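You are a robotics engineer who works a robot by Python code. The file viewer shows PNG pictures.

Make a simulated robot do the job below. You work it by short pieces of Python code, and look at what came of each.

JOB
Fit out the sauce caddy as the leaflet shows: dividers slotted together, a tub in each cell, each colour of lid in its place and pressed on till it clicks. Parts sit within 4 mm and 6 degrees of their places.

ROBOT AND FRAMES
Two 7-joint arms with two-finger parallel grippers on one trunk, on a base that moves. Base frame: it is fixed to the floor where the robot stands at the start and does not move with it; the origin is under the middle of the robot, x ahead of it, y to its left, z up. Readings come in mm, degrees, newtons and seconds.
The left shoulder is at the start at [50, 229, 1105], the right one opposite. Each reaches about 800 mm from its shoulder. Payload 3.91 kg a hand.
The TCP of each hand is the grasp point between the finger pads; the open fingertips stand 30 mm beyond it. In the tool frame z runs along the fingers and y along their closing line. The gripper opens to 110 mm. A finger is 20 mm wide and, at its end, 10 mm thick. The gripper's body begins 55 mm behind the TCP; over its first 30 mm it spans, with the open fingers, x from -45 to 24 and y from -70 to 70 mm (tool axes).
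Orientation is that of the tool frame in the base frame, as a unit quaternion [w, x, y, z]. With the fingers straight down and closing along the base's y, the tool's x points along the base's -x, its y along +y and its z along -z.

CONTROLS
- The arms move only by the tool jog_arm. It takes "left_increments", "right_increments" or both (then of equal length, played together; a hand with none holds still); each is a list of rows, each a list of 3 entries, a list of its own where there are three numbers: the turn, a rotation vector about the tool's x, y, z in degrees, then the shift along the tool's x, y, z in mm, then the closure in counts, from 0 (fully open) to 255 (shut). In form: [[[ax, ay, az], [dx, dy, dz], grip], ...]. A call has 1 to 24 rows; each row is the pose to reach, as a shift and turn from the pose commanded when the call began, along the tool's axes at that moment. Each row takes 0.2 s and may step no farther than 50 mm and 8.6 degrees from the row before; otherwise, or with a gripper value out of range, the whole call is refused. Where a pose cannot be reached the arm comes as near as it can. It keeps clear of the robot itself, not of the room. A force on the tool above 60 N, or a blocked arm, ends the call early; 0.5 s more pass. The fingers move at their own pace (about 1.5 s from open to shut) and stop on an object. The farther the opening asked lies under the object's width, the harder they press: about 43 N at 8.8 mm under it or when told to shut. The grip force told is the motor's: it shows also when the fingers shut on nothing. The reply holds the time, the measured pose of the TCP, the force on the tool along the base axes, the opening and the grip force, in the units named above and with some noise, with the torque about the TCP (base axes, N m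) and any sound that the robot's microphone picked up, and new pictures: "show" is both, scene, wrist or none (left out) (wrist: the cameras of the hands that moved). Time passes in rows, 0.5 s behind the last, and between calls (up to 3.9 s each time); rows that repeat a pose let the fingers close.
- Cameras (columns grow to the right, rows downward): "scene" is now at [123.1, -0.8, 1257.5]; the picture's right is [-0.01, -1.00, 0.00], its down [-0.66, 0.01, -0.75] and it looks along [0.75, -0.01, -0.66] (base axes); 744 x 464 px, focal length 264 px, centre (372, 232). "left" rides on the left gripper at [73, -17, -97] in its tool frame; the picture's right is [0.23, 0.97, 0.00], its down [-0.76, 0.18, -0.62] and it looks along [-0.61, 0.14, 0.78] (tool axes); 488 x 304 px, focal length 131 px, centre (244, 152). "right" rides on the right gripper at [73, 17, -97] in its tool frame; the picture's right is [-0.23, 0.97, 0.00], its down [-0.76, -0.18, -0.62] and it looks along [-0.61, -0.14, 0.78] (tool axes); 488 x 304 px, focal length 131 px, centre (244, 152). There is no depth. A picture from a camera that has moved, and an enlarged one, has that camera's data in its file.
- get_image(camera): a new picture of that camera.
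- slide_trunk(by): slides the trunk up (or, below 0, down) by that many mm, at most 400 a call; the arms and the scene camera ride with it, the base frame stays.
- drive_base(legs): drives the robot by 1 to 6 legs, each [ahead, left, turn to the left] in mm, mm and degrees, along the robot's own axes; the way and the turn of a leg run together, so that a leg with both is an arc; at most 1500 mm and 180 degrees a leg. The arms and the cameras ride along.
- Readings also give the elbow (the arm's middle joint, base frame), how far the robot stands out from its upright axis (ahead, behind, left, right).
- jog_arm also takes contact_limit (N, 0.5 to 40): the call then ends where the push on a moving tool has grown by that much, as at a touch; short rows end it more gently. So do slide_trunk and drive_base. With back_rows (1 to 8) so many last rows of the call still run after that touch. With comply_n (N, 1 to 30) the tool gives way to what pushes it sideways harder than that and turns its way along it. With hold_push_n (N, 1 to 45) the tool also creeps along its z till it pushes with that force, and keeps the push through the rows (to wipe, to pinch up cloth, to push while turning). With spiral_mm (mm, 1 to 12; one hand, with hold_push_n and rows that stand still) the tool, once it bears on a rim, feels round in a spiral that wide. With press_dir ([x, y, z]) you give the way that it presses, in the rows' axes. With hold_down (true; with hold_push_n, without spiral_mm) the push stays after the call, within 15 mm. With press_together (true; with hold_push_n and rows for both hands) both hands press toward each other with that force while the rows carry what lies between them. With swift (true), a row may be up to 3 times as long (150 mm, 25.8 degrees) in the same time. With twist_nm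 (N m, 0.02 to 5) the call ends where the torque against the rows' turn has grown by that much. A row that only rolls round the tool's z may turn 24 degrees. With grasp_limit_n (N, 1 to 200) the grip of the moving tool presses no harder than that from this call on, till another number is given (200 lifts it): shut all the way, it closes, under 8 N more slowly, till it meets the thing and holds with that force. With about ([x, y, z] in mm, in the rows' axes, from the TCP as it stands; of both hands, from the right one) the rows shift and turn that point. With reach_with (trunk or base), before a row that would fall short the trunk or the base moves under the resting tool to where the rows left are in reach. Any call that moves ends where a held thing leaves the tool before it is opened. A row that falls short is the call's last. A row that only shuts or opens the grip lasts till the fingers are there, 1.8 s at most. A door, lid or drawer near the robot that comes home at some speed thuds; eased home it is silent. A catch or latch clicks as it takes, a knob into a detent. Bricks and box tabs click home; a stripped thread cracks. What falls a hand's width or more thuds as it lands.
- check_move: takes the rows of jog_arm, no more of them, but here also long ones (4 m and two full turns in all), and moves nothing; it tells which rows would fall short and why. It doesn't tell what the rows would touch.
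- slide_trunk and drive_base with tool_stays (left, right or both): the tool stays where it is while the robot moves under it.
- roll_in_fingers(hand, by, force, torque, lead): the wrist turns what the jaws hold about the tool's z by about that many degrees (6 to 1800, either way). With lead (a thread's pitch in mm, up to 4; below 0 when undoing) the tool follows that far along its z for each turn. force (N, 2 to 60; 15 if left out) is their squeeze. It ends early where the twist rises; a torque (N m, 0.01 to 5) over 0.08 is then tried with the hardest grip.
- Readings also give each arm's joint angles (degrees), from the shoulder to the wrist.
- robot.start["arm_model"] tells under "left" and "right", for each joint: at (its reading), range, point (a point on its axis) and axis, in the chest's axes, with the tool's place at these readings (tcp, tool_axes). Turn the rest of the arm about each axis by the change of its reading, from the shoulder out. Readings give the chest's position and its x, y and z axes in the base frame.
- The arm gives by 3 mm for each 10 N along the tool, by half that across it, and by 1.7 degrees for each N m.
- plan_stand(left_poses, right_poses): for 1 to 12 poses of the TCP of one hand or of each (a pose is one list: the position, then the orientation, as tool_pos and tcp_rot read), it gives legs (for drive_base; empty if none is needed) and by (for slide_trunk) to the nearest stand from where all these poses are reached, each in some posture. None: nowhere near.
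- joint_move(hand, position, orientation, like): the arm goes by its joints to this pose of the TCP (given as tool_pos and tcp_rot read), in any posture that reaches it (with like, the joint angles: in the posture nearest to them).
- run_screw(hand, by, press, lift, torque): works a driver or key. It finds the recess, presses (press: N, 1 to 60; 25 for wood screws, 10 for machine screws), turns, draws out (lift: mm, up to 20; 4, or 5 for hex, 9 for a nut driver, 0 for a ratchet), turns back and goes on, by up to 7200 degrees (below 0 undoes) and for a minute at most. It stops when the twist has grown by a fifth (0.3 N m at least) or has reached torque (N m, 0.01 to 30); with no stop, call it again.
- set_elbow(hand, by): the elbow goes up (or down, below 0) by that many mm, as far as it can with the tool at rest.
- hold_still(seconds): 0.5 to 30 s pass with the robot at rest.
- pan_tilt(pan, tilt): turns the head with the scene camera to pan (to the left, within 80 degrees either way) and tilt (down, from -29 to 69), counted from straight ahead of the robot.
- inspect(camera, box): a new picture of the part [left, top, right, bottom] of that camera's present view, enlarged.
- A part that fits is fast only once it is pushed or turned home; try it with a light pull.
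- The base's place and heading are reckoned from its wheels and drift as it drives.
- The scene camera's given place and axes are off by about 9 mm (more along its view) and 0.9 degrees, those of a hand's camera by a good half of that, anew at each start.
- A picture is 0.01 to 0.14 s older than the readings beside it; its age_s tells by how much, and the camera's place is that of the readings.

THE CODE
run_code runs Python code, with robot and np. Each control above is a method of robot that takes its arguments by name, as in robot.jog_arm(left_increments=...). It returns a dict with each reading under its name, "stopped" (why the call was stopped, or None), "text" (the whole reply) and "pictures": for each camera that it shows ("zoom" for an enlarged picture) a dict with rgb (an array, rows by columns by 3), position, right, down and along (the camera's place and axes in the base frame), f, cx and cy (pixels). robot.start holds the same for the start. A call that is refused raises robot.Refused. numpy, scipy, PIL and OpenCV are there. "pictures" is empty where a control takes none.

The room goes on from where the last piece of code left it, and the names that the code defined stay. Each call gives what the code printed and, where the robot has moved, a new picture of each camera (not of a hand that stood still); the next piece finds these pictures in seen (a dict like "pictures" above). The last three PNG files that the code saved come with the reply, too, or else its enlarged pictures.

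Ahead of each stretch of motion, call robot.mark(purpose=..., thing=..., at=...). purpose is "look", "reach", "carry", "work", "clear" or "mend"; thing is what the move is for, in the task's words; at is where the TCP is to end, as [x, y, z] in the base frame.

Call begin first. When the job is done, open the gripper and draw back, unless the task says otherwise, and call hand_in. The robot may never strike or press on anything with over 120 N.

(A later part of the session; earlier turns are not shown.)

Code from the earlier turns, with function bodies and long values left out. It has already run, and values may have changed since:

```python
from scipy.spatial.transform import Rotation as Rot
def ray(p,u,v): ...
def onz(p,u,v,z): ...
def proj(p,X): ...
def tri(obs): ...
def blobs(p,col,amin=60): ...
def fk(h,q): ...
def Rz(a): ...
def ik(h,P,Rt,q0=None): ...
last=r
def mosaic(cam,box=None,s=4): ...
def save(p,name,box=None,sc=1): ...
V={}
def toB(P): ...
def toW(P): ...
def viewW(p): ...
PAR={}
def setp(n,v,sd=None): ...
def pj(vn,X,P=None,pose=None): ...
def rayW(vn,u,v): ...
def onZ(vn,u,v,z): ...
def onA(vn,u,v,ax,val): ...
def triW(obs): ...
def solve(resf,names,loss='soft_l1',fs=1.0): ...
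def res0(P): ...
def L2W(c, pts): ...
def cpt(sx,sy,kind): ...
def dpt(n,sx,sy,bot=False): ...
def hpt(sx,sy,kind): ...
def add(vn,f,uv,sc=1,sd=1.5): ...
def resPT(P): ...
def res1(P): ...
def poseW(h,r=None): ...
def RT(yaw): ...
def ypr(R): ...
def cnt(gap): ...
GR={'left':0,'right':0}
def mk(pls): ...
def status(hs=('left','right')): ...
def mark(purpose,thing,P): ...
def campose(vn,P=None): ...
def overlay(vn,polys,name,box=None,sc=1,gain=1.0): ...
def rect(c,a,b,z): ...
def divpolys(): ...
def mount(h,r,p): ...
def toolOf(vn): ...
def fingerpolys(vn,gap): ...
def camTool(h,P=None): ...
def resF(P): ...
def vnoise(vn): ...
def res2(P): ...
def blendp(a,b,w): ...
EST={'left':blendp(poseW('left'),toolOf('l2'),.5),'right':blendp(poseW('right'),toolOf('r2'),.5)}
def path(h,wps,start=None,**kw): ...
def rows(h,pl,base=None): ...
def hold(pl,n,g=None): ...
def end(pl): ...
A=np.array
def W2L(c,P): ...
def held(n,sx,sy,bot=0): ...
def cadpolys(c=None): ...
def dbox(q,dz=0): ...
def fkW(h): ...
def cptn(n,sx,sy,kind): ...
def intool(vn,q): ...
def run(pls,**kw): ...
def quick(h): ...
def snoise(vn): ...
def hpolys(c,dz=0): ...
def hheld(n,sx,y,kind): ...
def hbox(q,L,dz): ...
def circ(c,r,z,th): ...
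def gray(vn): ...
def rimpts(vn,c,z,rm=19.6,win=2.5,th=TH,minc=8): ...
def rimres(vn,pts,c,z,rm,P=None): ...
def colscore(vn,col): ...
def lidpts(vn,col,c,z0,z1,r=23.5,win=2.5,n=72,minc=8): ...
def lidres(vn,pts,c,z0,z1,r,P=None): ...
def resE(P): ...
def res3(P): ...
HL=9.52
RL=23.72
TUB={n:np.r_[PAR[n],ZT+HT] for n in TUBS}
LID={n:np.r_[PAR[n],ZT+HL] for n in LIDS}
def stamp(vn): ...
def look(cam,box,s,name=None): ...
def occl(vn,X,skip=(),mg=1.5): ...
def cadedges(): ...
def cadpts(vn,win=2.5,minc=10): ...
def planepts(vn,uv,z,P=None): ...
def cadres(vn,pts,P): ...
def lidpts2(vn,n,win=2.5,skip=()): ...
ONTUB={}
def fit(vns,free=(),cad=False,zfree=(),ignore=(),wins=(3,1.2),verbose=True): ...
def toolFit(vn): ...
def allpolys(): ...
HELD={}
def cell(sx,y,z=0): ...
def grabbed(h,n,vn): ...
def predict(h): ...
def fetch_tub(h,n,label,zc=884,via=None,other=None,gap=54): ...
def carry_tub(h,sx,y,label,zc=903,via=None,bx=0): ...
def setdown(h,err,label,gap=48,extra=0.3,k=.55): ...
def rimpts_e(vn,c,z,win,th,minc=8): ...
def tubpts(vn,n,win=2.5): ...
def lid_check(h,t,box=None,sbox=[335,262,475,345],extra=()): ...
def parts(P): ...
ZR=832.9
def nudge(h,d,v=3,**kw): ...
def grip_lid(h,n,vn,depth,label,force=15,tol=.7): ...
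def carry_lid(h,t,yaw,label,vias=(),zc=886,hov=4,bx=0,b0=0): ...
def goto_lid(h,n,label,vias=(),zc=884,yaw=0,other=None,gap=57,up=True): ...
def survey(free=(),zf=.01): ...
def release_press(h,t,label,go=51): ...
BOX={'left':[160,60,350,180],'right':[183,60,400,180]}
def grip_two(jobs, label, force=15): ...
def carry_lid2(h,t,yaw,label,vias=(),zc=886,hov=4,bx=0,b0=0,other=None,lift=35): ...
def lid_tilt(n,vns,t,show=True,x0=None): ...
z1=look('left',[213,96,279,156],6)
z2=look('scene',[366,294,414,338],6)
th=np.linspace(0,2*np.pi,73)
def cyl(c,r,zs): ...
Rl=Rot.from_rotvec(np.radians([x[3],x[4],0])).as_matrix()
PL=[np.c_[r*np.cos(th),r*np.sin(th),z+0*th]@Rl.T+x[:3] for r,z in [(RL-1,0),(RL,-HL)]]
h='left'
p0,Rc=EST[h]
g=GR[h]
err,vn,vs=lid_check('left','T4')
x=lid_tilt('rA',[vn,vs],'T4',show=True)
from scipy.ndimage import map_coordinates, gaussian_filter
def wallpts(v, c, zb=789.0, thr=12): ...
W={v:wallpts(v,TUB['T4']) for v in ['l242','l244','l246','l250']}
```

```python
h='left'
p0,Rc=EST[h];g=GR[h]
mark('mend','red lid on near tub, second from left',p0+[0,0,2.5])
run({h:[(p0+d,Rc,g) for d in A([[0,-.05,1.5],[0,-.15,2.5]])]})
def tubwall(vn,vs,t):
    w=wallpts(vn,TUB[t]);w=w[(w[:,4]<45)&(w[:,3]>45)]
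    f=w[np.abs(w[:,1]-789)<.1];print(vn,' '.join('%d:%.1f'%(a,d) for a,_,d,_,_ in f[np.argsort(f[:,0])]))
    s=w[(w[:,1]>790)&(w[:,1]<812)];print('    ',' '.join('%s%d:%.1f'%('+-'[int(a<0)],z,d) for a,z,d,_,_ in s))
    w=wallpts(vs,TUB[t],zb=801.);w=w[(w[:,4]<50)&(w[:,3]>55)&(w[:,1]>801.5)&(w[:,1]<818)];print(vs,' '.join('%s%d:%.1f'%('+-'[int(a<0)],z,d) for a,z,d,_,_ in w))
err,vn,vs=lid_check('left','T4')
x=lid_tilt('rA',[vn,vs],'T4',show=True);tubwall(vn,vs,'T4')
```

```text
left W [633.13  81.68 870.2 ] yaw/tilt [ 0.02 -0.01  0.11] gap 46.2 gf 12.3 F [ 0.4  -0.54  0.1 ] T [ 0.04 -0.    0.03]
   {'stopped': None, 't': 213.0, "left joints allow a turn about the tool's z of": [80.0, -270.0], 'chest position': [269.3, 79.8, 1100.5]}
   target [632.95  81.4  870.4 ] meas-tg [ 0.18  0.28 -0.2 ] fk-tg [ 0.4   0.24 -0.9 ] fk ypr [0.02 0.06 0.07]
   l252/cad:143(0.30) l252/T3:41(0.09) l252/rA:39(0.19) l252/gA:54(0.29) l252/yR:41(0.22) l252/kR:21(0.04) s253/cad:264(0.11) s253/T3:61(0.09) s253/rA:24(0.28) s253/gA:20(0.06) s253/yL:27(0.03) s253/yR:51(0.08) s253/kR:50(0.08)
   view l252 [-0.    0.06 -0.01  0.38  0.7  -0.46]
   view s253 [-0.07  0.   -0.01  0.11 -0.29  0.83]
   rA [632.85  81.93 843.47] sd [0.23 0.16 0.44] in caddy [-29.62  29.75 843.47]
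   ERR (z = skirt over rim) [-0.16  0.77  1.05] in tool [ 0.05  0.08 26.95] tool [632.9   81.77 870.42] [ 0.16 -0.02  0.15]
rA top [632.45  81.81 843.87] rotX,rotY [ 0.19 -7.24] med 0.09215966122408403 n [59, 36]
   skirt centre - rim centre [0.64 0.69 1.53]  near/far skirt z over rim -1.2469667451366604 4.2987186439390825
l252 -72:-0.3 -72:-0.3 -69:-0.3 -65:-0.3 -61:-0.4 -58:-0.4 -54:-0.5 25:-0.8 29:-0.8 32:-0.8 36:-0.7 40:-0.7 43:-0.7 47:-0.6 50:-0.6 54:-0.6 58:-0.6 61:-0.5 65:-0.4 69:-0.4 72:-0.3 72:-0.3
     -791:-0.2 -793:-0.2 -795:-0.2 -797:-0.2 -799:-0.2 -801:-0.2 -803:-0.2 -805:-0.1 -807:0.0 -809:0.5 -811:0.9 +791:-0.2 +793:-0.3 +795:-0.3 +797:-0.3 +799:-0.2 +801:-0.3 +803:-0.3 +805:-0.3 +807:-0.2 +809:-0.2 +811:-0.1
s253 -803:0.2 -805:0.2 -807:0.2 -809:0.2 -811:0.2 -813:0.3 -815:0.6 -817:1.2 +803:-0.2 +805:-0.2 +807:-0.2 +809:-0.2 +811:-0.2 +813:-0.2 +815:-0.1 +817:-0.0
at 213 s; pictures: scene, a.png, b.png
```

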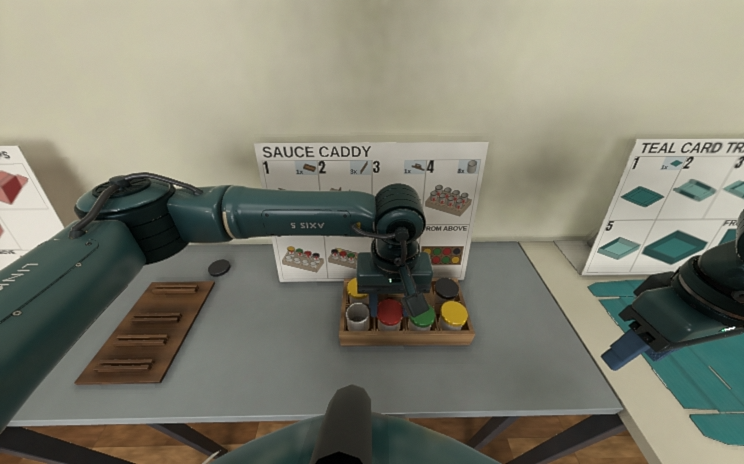

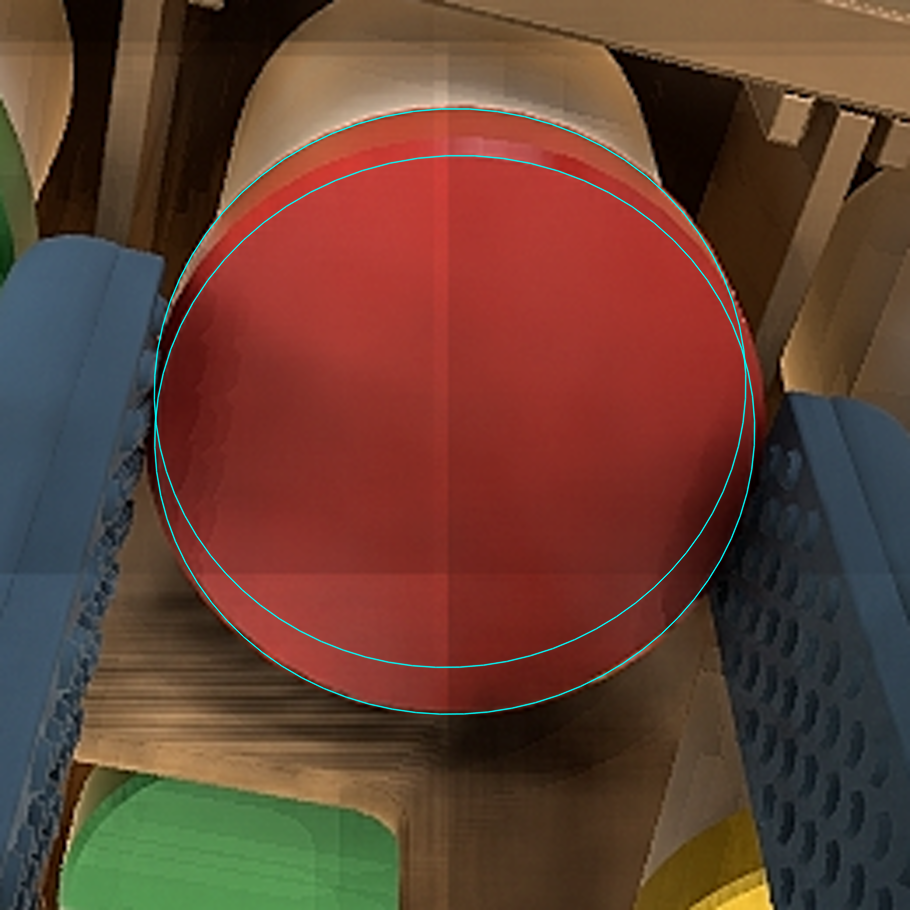

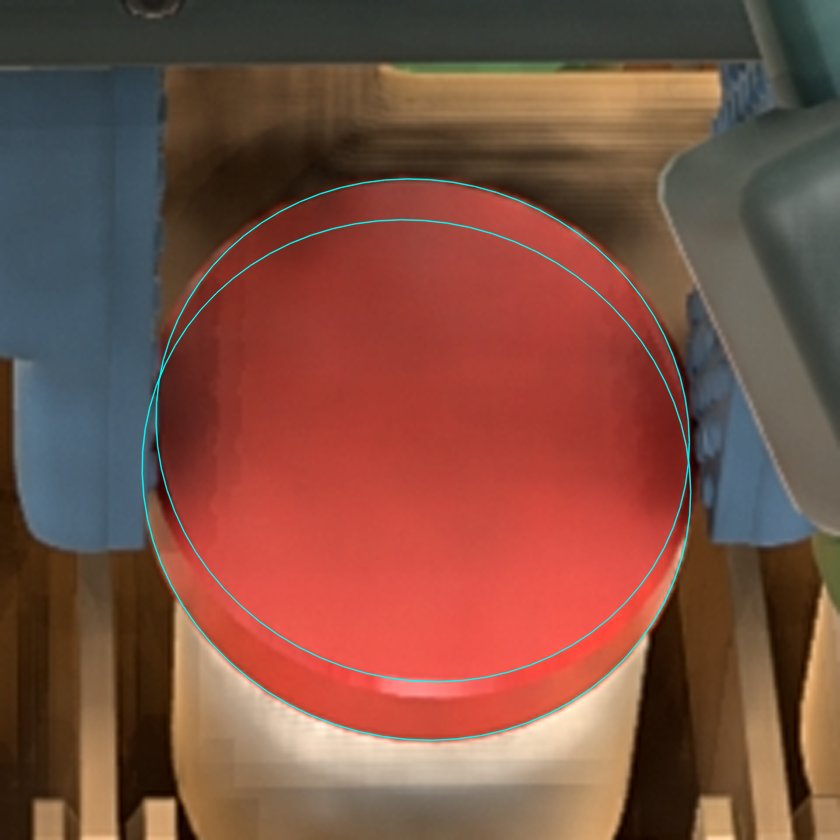

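```python
h='left'
TUB['T4'][:2]+=[.45,.2]
p0,Rc=EST[h];g=GR[h]
mark('mend','red lid on near tub, second from left',p0+[.8,-.45,-2.8])
run({h:[(p0+d,Rc,g) for d in A([[.8,-.45,-.2],[.85,-.45,-.9],[.85,-.45,-1.9],[.85,-.45,-2.8]])]},contact_limit=3)
err,vn,vs=lid_check('left','T4')
x=lid_tilt('rA',[vn,vs],'T4',show=True);tubwall(vn,vs,'T4')
```

```text
left W [633.13  80.57 867.4 ] yaw/tilt [ 0.02 -0.01  0.11] gap 46.2 gf 12.3 F [-0.2  -0.03  0.5 ] T [-0.02  0.01  0.  ]
   {'stopped': None, 't': 214.0, "left joints allow a turn about the tool's z of": [80.0, -270.0], 'chest position': [269.3, 79.8, 1100.5]}
   target [633.87  81.05 867.53] meas-tg [-0.74 -0.48 -0.13] fk-tg [ 0.03 -0.51 -0.41] fk ypr [-0.   -0.05  0.19]
   l254/cad:142(0.32) l254/T3:41(0.09) l254/rA:41(0.23) l254/gA:53(0.35) l254/yR:42(0.30) l254/kR:22(0.03) s255/cad:264(0.11) s255/T3:62(0.09) s255/rA:25(0.25) s255/gA:16(0.13) s255/yL:27(0.02) s255/yR:53(0.09) s255/kR:49(0.08)
   view l254 [ 0.05  0.05 -0.01 -0.22 -0.35 -0.22]
   view s255 [-0.06  0.   -0.01  0.13 -0.28  0.82]
   rA [633.67  80.88 841.64] sd [0.24 0.17 0.46] in caddy [-28.79  28.7  841.64]
   ERR (z = skirt over rim) [ 0.21 -0.47 -0.78] in tool [ 0.02 -0.03 26.87] tool [633.68  80.87 868.51] [0.11 0.02 0.09]
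rA top [633.23  80.79 842.11] rotX,rotY [ 0.2 -7.1] med 0.12788279165130056 n [59, 37]
   skirt centre - rim centre [ 0.95 -0.53 -0.24]  near/far skirt z over rim -2.962714417965799 2.4793884397586226
l254 -72:-0.3 -72:-0.3 -69:-0.3 -65:-0.3 -61:-0.4 -58:-0.4 -54:-0.4 -50:-0.6 21:-0.6 25:-0.4 29:-0.4 32:-0.4 36:-0.3 40:-0.4 43:-0.4 47:-0.3 50:-0.3 54:-0.3 58:-0.3 61:-0.2 65:-0.2 69:-0.1 72:-0.0 72:-0.0
     -791:-0.3 -793:-0.2 -795:-0.2 -797:-0.3 -799:-0.2 -801:-0.2 -803:-0.3 -805:-0.2 -807:-0.1 -809:-0.1 -811:0.1 +791:-0.1 +793:-0.0 +795:-0.0 +797:-0.0 +799:-0.1 +801:-0.0 +803:-0.0 +805:0.1 +807:0.2 +809:0.7 +811:1.1
s255 -803:-0.1 -805:-0.1 -807:-0.0 -809:-0.1 -811:-0.1 -813:-0.1 -815:-0.0 -817:0.3 +803:0.1 +805:0.1 +807:0.1 +809:0.1 +811:0.2 +813:0.2 +815:0.7 +817:1.3
at 214 s; pictures: scene, a.png, b.png
```

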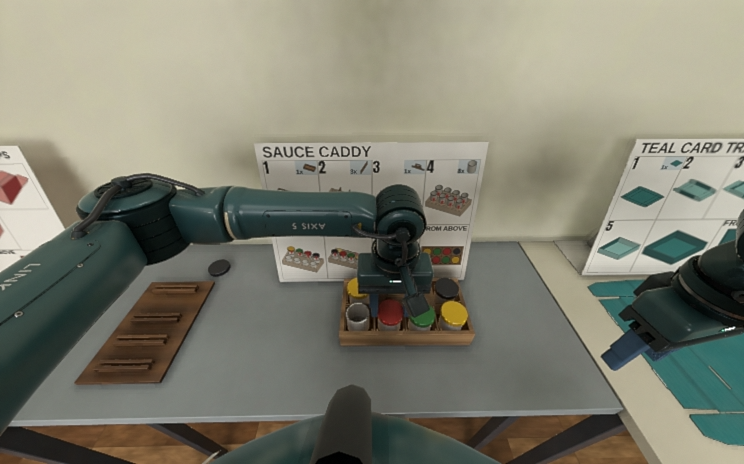

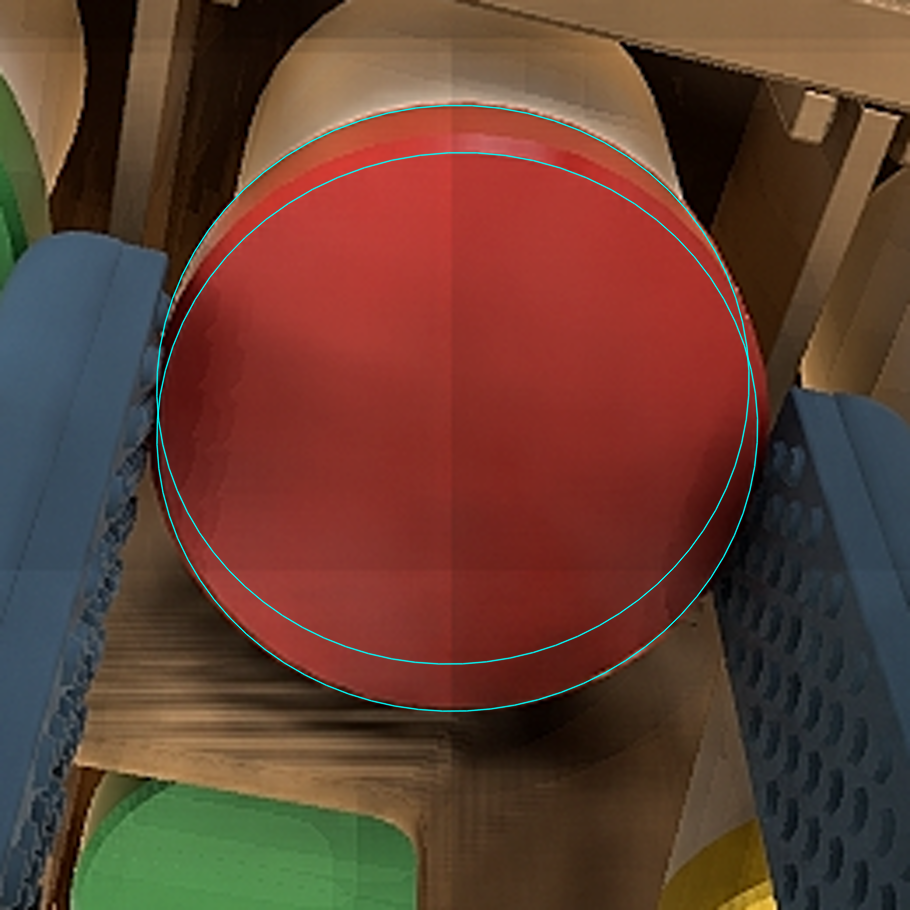

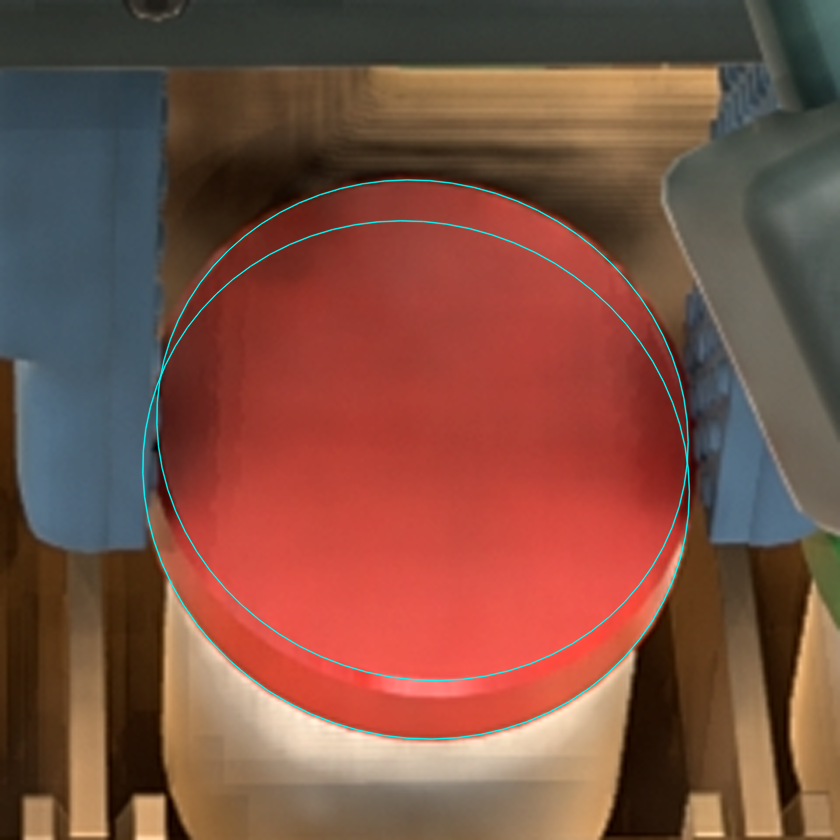

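```python
h='left'
p0,Rc=EST[h];n,o=HELD.pop(h)
mark('work','red lid on near tub, second from left',p0)
run({h:[(p0,Rc,cnt(50)),(p0+[-.1,.2,3.5],Rc,cnt(50)),(p0+[-.2,.4,7],Rc,cnt(50)),(p0+[-.2,.4,7],Rc,cnt(16))]})
LID['rA']=np.r_[TUB['T4'][:2],838.2]
vn=look(h,[122,30,366,180],4);vs=look('scene',[335,262,475,345],6)
fit([vn,vs],free=['rA'],zfree={'rA':1.5},ignore=['T4'],wins=(3,1.2));print(toolFit(vn)[0])
x=lid_tilt('rA',[vn,vs],'T4');tubwall(vn,vs,'T4')
```

```text
left W [632.49  81.87 875.2 ] yaw/tilt [ 0.02 -0.01  0.11] gap 17.1 gf 0.0 F [ 0.19 -0.48  0.  ] T [0.02 0.01 0.02]
   {'stopped': None, 't': 217.5, "left joints allow a turn about the tool's z of": [80.0, -270.0], 'chest position': [269.3, 79.8, 1100.5]}
   target [633.41  81.28 874.48] meas-tg [-0.92  0.59  0.72] fk-tg [-0.35  0.57 -0.95] fk ypr [-0.04 -0.    0.16]
   l256/cad:162(0.25) l256/T3:55(0.01) l256/rA:40(0.09) l256/gA:70(0.25) l256/yL:10(0.38) l256/yR:45(0.25) l256/kR:31(0.06) s257/cad:264(0.11) s257/T3:72(0.10) s257/rA:31(0.05) s257/gA:23(0.09) s257/yL:34(0.05) s257/yR:70(0.21) s257/kR:52(0.08)
   view l256 [ 0.03  0.12 -0.1   0.32 -0.3   0.26]
   view s257 [-0.05 -0.01 -0.    0.23 -0.17  0.8 ]
   rA [634.03  81.08 837.45] sd [0.27 0.16 0.49] in caddy [-28.43  28.91 837.45]
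[633.05  81.84 875.01]
rA top [633.87  81.17 837.82] rotX,rotY [-4.14 -0.12] med 0.10457579908180037 n [42, 33]
   skirt centre - rim centre [ 0.43 -0.87 -4.57]  near/far skirt z over rim -4.617418212764733 -4.527685387833571
l256 -72:-0.4 -72:-0.4 -69:-0.4 -65:-0.3 -62:-0.4 -58:-0.4 -54:-0.4 -51:-0.5 21:-0.5 25:-0.4 29:-0.4 32:-0.4 36:-0.3 40:-0.3 43:-0.3 47:-0.3 51:-0.3 54:-0.2 58:-0.2 62:-0.2 65:-0.1 69:-0.1 72:0.0 72:0.0
     -791:-0.3 -793:-0.3 -795:-0.3 -797:-0.3 -799:-0.2 -801:-0.1 -803:-0.0 -805:0.4 -807:0.8 -809:1.0 -811:1.4 +791:0.0 +793:0.0 +795:0.1 +797:0.1 +799:0.2 +801:0.2 +803:0.5 +805:0.9 +807:1.2 +809:1.5 +811:1.8
s257 -803:-0.1 -805:-0.1 -807:-0.1 -809:-0.0 -811:0.2 -813:0.7 -815:1.2 -817:1.6 +803:0.1 +805:0.1 +807:0.1 +809:0.3 +811:0.5 +813:1.1 +815:1.5 +817:1.9
at 218 s; pictures: scene, left, a.png, b.png
```

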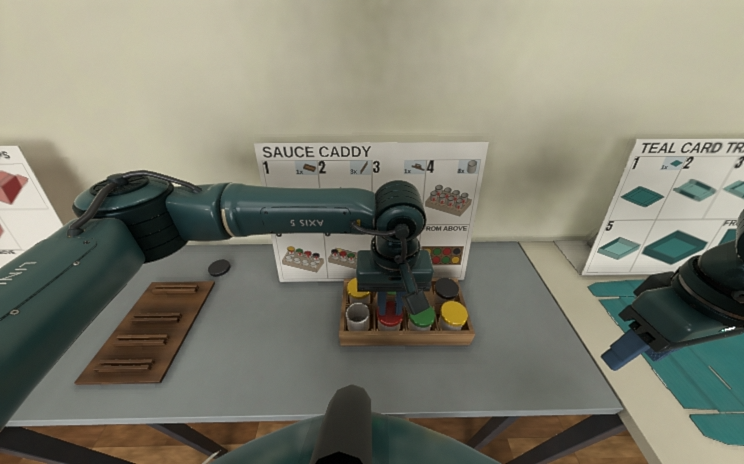

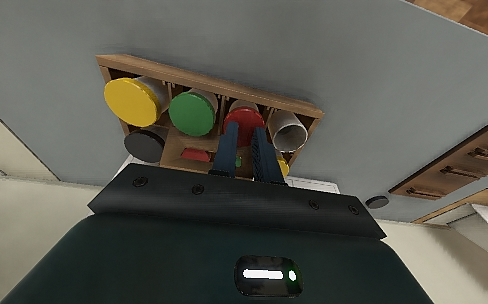

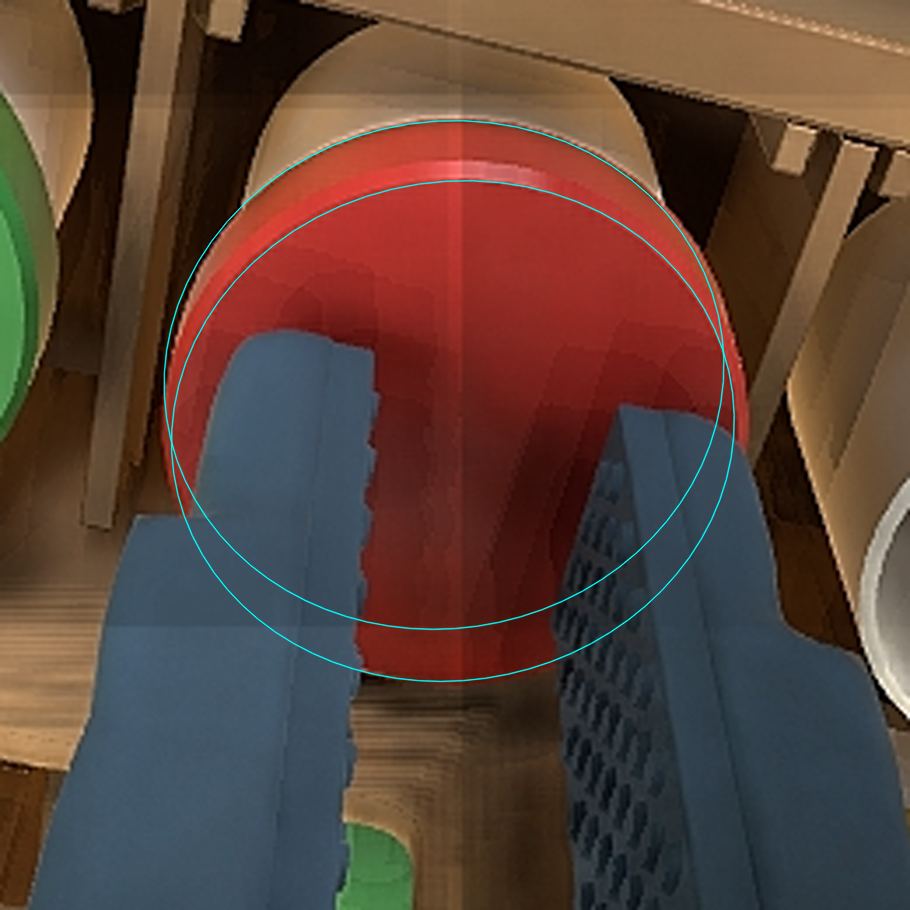

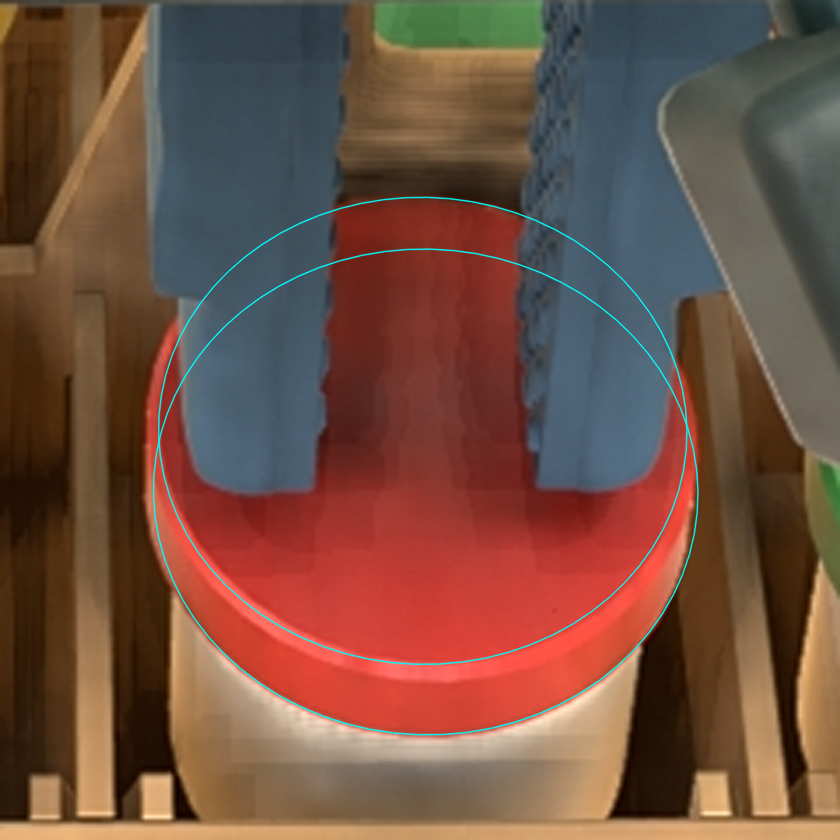

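```python
h='left'
mark('work','red lid on near tub, second from left',EST[h][0]+[0,0,-7])
nudge(h,[0.5,-.5,-12],v=2.2,contact_limit=8)
print('heard',last.get('heard'))
ONTUB['rA']='T4';LID['rA'][2]=836.5
vn=look(h,[122,30,366,180],4);vs=look('scene',[335,262,475,345],6)
fit([vn,vs],free=['rA'],zfree={'rA':1.5},wins=(3,1.2));print(toolFit(vn)[0])
overlay(vn,allpolys(),'a.png',None,1.4,1.3)
```

```text
left W [633.56  81.56 866.8 ] yaw/tilt [0.02 0.1  0.12] gap 15.6 gf 0.1 F [0.14 0.33 1.5 ] T [ 0.01  0.   -0.01]
   {'stopped': "stopped in row 6 (left hand): the force on the tool changed by as much as was asked; the commanded pose now lies on the row's line, as far along as the tool got", 't': 219.5, "left joints allow a turn about the tool's z of": [80.0, -270.0], 'chest position': [269.2, 79.8, 1100.5], 'heard': 'snap', 'stopped in row 6 (left hand)': "the force on the tool changed by as much as was asked; the commanded pose now lies on the row's line, as far along as the tool got"}
   target [633.59  80.99 862.73] meas-tg [-0.02  0.57  4.07] fk-tg [ 0.27 -0.54  3.92] fk ypr [-0.02  0.14  0.18]
heard snap
   l258/cad:161(0.29) l258/T3:58(0.09) l258/rA:39(0.14) l258/gA:70(0.27) l258/yL:14(0.19) l258/yR:42(0.25) l258/kR:22(0.03) s259/cad:261(0.17) s259/T3:72(0.10) s259/rA:28(0.03) s259/gA:18(0.13) s259/yL:30(0.09) s259/yR:69(0.20) s259/kR:51(0.08)
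   view l258 [ 0.    0.07 -0.04 -0.24  0.39  0.2 ]
   view s259 [-0.04 -0.01 -0.    0.19 -0.06  0.6 ]
   rA [633.86  80.7  836.33] sd [0.27 0.17 0.51] in caddy [-28.6   28.53 836.33]
[633.5   80.55 867.65]
at 219 s; pictures: scene, left, a.png
```

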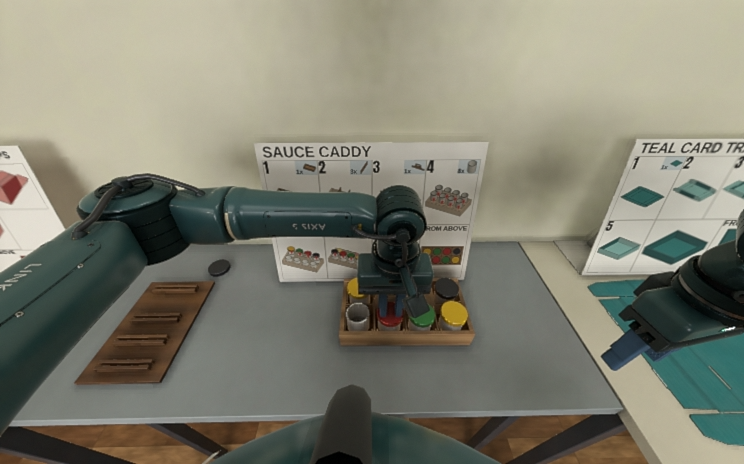

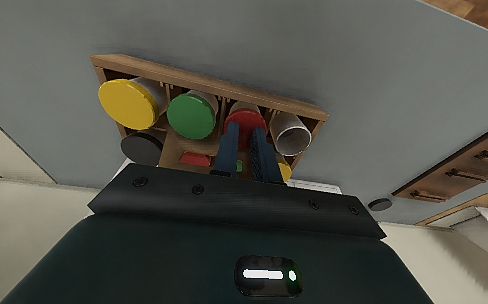

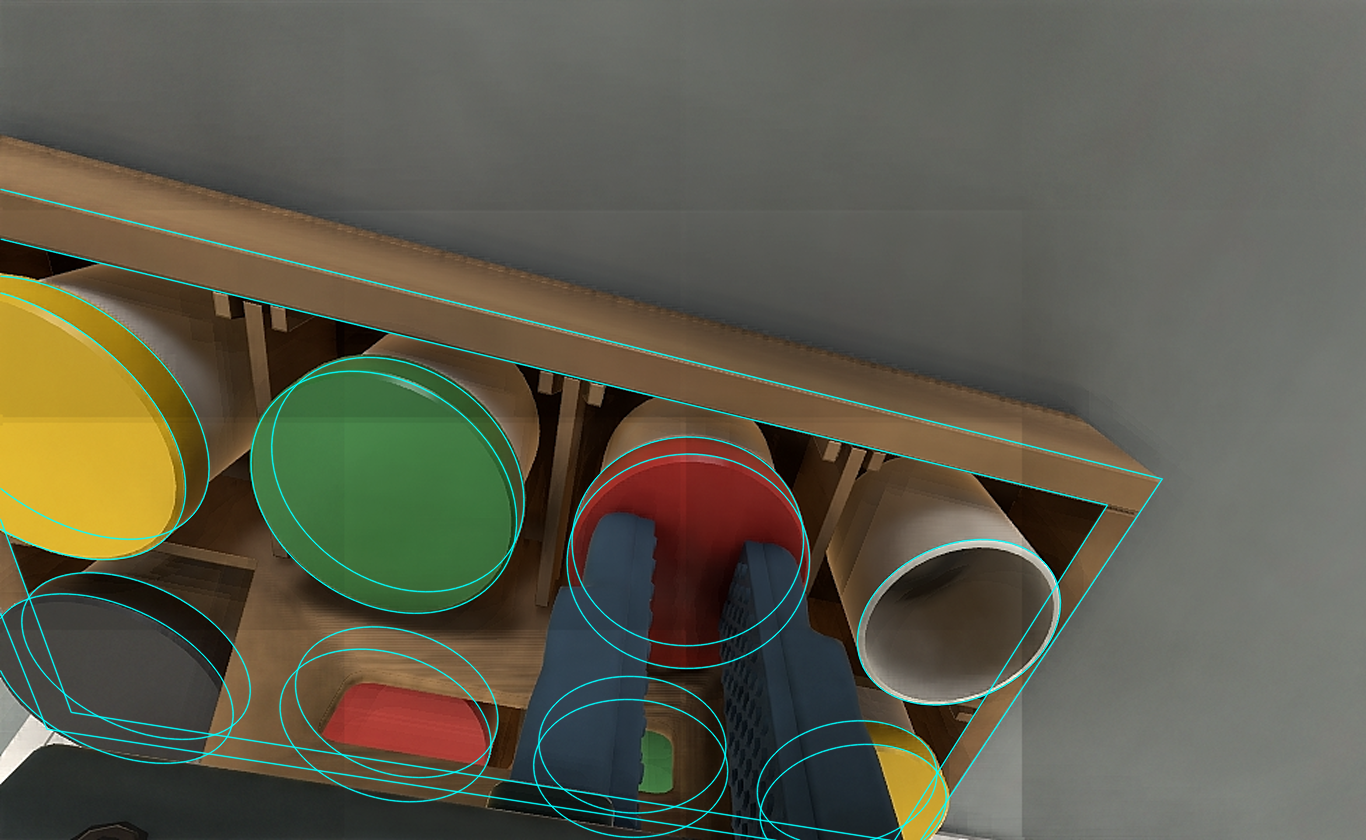

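```python
h='left'
TUB['T4'][:2]=LID['rA'][:2]
p0,Rc=EST[h];tg=np.r_[LID['kL'][:2],826]
pl=path(h,[(A([p0[0],p0[1],886]),Rc,20),(A([630,190,888.]),RT(0),40),(A([715,425,886.]),RT(0),40),(np.r_[tg[:2],866],RT(0),36),(tg,RT(0),12)],blend=[8,30,40,18],ease=1.4,grip=cnt(57),gat=.15)
c=robot.check_move(**mk({h:pl}))['text'];print(len(pl),c);assert 'every row' in c
mark('reach','black lid',tg-[0,0,10]);run({h:pl})
vnL=look(h,BOX[h],4);fit([vnL],free=['kL'],wins=(4,1.2));P,R=toolFit(vnL);print('   lid in tool',R.T@(LID['kL']-P),P)
overlay(vnL,allpolys(),'a.png',None,1.5,1.3)
vs=look('scene',[335,262,475,345],6);fit([vs],free=['T3'],wins=(2.5,1.0));overlay(vs,allpolys(),'b.png',None,1.5,1.2)
```

```text
18 every row is in reach
left W [792.78 475.49 824.6 ] yaw/tilt [ 0.02  0.02 -0.23] gap 57.0 gf 0.1 F [-0.79  0.47  0.1 ] T [ 0.02  0.02 -0.02]
   {'stopped': None, 't': 223.4, "left joints allow a turn about the tool's z of": [10.0, -330.0], 'chest position': [269.1, 80.1, 1101.2]}
   target [791.65 475.96 826.  ] meas-tg [ 1.12 -0.47 -1.4 ] fk-tg [ 0.84 -0.6  -0.29] fk ypr [ 0.07  0.08 -0.13]
   l260/kL:70(0.06)
   view l260 [-0.02  0.    0.    0.    0.38 -0.5 ]
   kL [792.59 475.8  789.45] sd [0.65 0.64 0.01] in caddy [129.1  424.04 789.45]
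   lid in tool [ 0.01  1.47 35.93] [792.56 474.41 825.39]
   s261/cad:283(0.11) s261/T3:72(0.00) s261/rA:62(0.10) s261/rB:23(0.10) s261/gA:69(0.10) s261/gB:31(0.17) s261/yL:60(0.18) s261/yR:59(0.16) s261/kR:57(0.05)
   view s261 [-0.15  0.   -0.02  0.11 -0.95  1.03]
   T3 [635.7 139.9 832.9] sd [0.1  0.1  0.01] in caddy [-26.91  87.73 832.9 ]
at 223 s; pictures: scene, left, a.png, b.png
```

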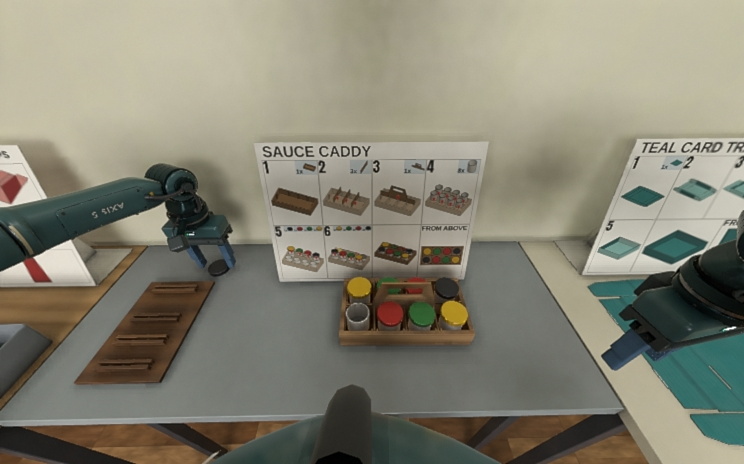

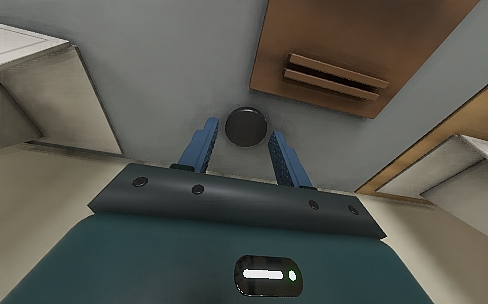

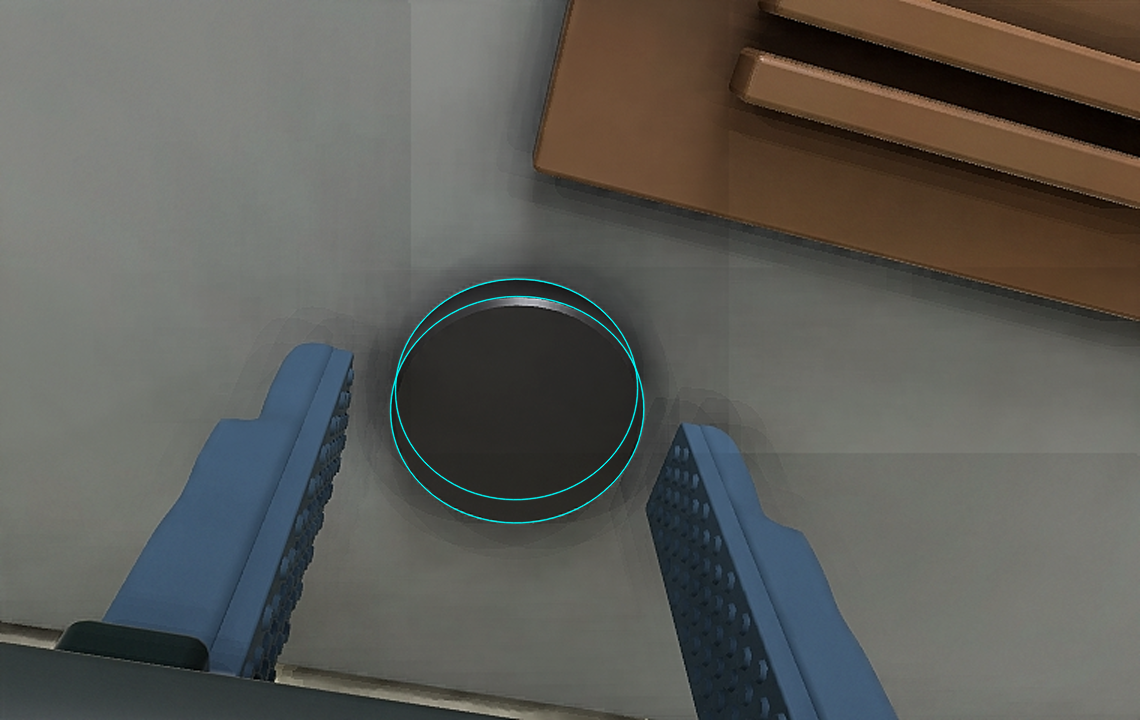

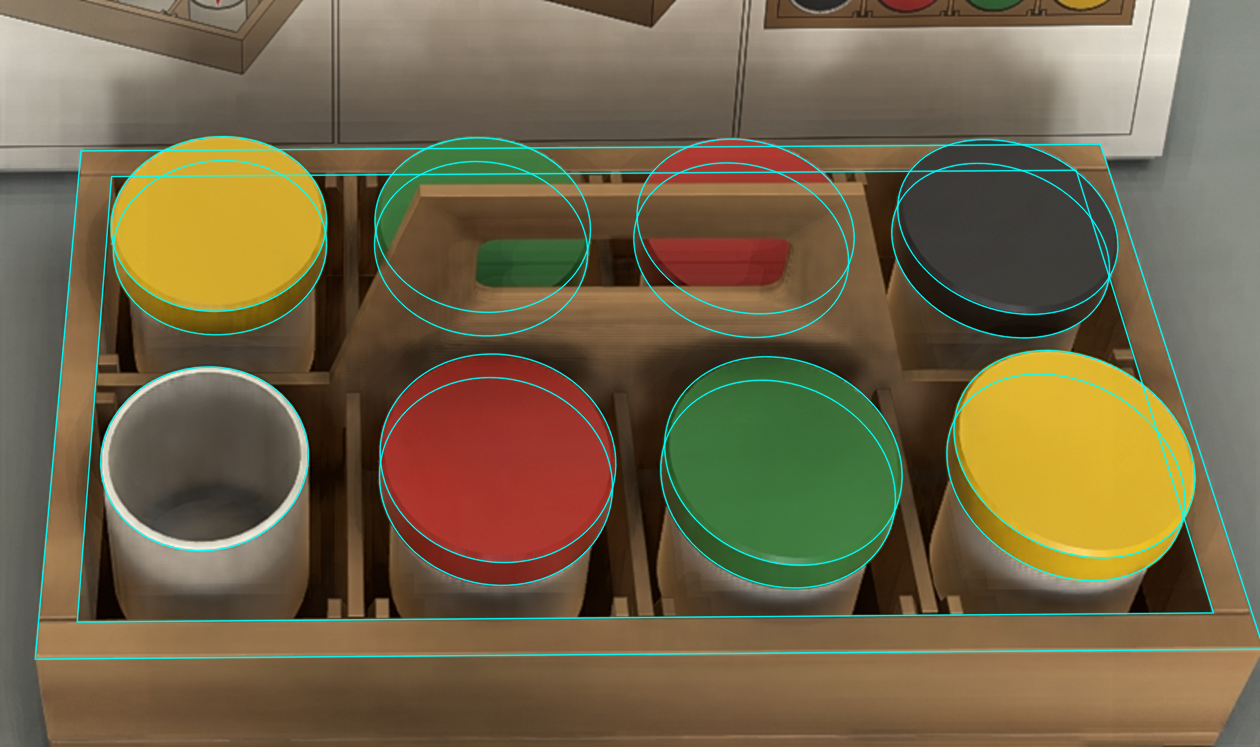

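```python
v2=grip_lid('left','kL',vnL,4.6,'black lid',tol=1.3)
```

```text
left W [792.38 476.03 813.7 ] yaw/tilt [ 0.02  0.02 -0.23] gap 57.0 gf 0.2 F [-0.79  0.47 -1.  ] T [-0.02 -0.01  0.  ]
   {'stopped': None, 't': 224.3, "left joints allow a turn about the tool's z of": [10.0, -330.0], 'chest position': [269.1, 80.1, 1101.2]}
   target [792.07 476.63 815.29] meas-tg [ 0.31 -0.6  -1.59] fk-tg [ 0.47 -1.82  0.49] fk ypr [-0.    0.05 -0.14]
   lid in tool [-0.25  1.41 26.7 ]
left W [794.46 478.02 813.  ] yaw/tilt [ 0.02  0.02 -0.23] gap 57.0 gf 0.0 F [ 0.1   1.14 -0.5 ] T [-0.03  0.01 -0.02]
   {'stopped': None, 't': 225.0, "left joints allow a turn about the tool's z of": [10.0, -330.0], 'chest position': [269.1, 80.1, 1101.2]}
   target [792.35 477.26 813.43] meas-tg [ 2.11  0.76 -0.43] fk-tg [0.92 0.4  0.39] fk ypr [-0.01 -0.05 -0.06]
   lid in tool [ 1.07 -0.81 24.8 ]
left W [794.45 478.12 813.  ] yaw/tilt [ 0.02  0.02 -0.23] gap 46.7 gf 12.2 F [ 0.69  0.12 -0.5 ] T [-0.05  0.    0.  ]
   {'stopped': None, 't': 226.3, "left joints allow a turn about the tool's z of": [10.0, -330.0], 'chest position': [269.1, 80.1, 1101.2]}
   target [793.09 477.53 813.28] meas-tg [ 1.36  0.59 -0.28] fk-tg [0.49 0.   0.54] fk ypr [-0.01  0.04 -0.1 ]
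   l264/kL:54(0.07)
   view l264 [-0.03 -0.   -0.   -0.01  0.51 -0.61]
   kL [791.41 476.52 789.45] sd [0.65 0.64 0.01] in caddy [127.92 424.75 789.45]
   held kL in tool [ 1.2  -0.01 24.48]
at 226 s; pictures: scene, left, a.png
```

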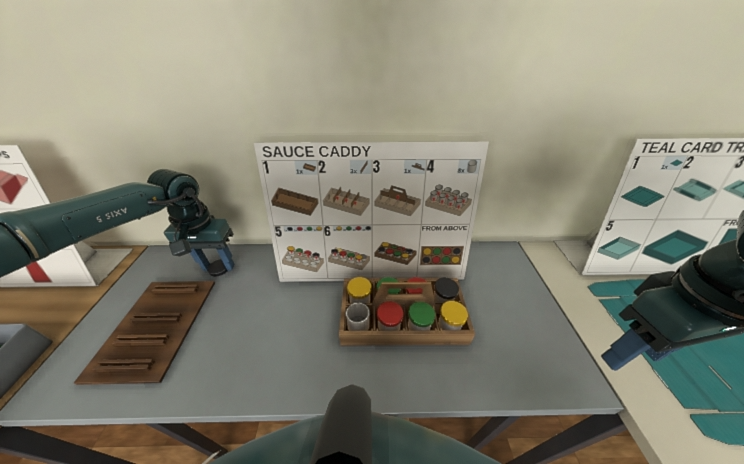

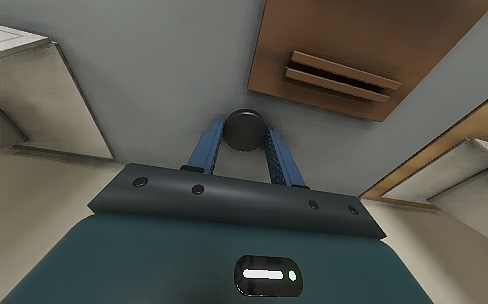

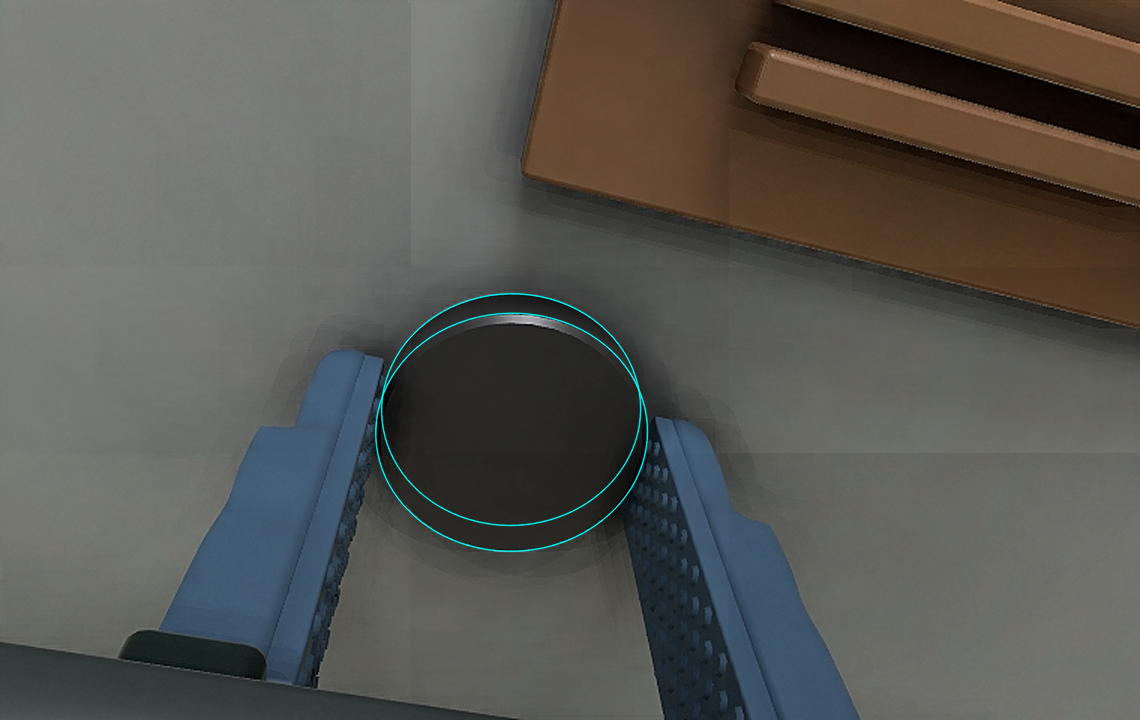

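```python
carry_lid2('left','T3',-45,'black lid on near left tub',vias=[(712,430,874,0),(640,260,882,-30)],zc=881,hov=4.0,lift=40)
err,vn,vs=lid_check('left','T3')
```

```text
rows 17
every row is in reach
left W [636.17 139.9  871.6 ] yaw/tilt [-45.03  -0.07   0.14] gap 46.7 gf 12.4 F [ 0.64 -0.19  0.1 ] T [-0.02 -0.01  0.  ]
   {'stopped': None, 't': 230.0, "left joints allow a turn about the tool's z of": [30.0, -310.0], 'chest position': [269.1, 80.1, 1101.5]}
   target [636.56 139.06 870.9 ] meas-tg [-0.39  0.84  0.7 ] fk-tg [-0.54 -0.14  1.7 ] fk ypr [-45.05  -0.09   0.16]
   l265/cad:128(0.26) l265/rA:27(0.13) l265/gA:18(0.21) l265/gB:10(0.59) l265/yL:13(0.19) l265/kL:41(0.07) s266/cad:229(0.30) s266/rA:45(0.10) s266/rB:22(0.12) s266/gA:70(0.09) s266/kL:30(0.09) s266/yR:55(0.13) s266/kR:58(0.06)
   view l265 [ 0.03  0.03 -0.05 -0.   -0.35  1.12]
   view s266 [-0.09  0.02 -0.04 -0.07 -0.31  1.1 ]
   kL [635.12 139.21 847.39] sd [0.24 0.14 0.43] in caddy [-27.49  87.03 847.39]
   ERR (z = skirt over rim) [-0.58 -0.69  4.97] in tool [ 1.06  0.05 24.6 ] tool [635.88 138.35 871.98] [-44.95  -0.1    0.17]
at 230 s; pictures: scene, left, a.png, b.png
```

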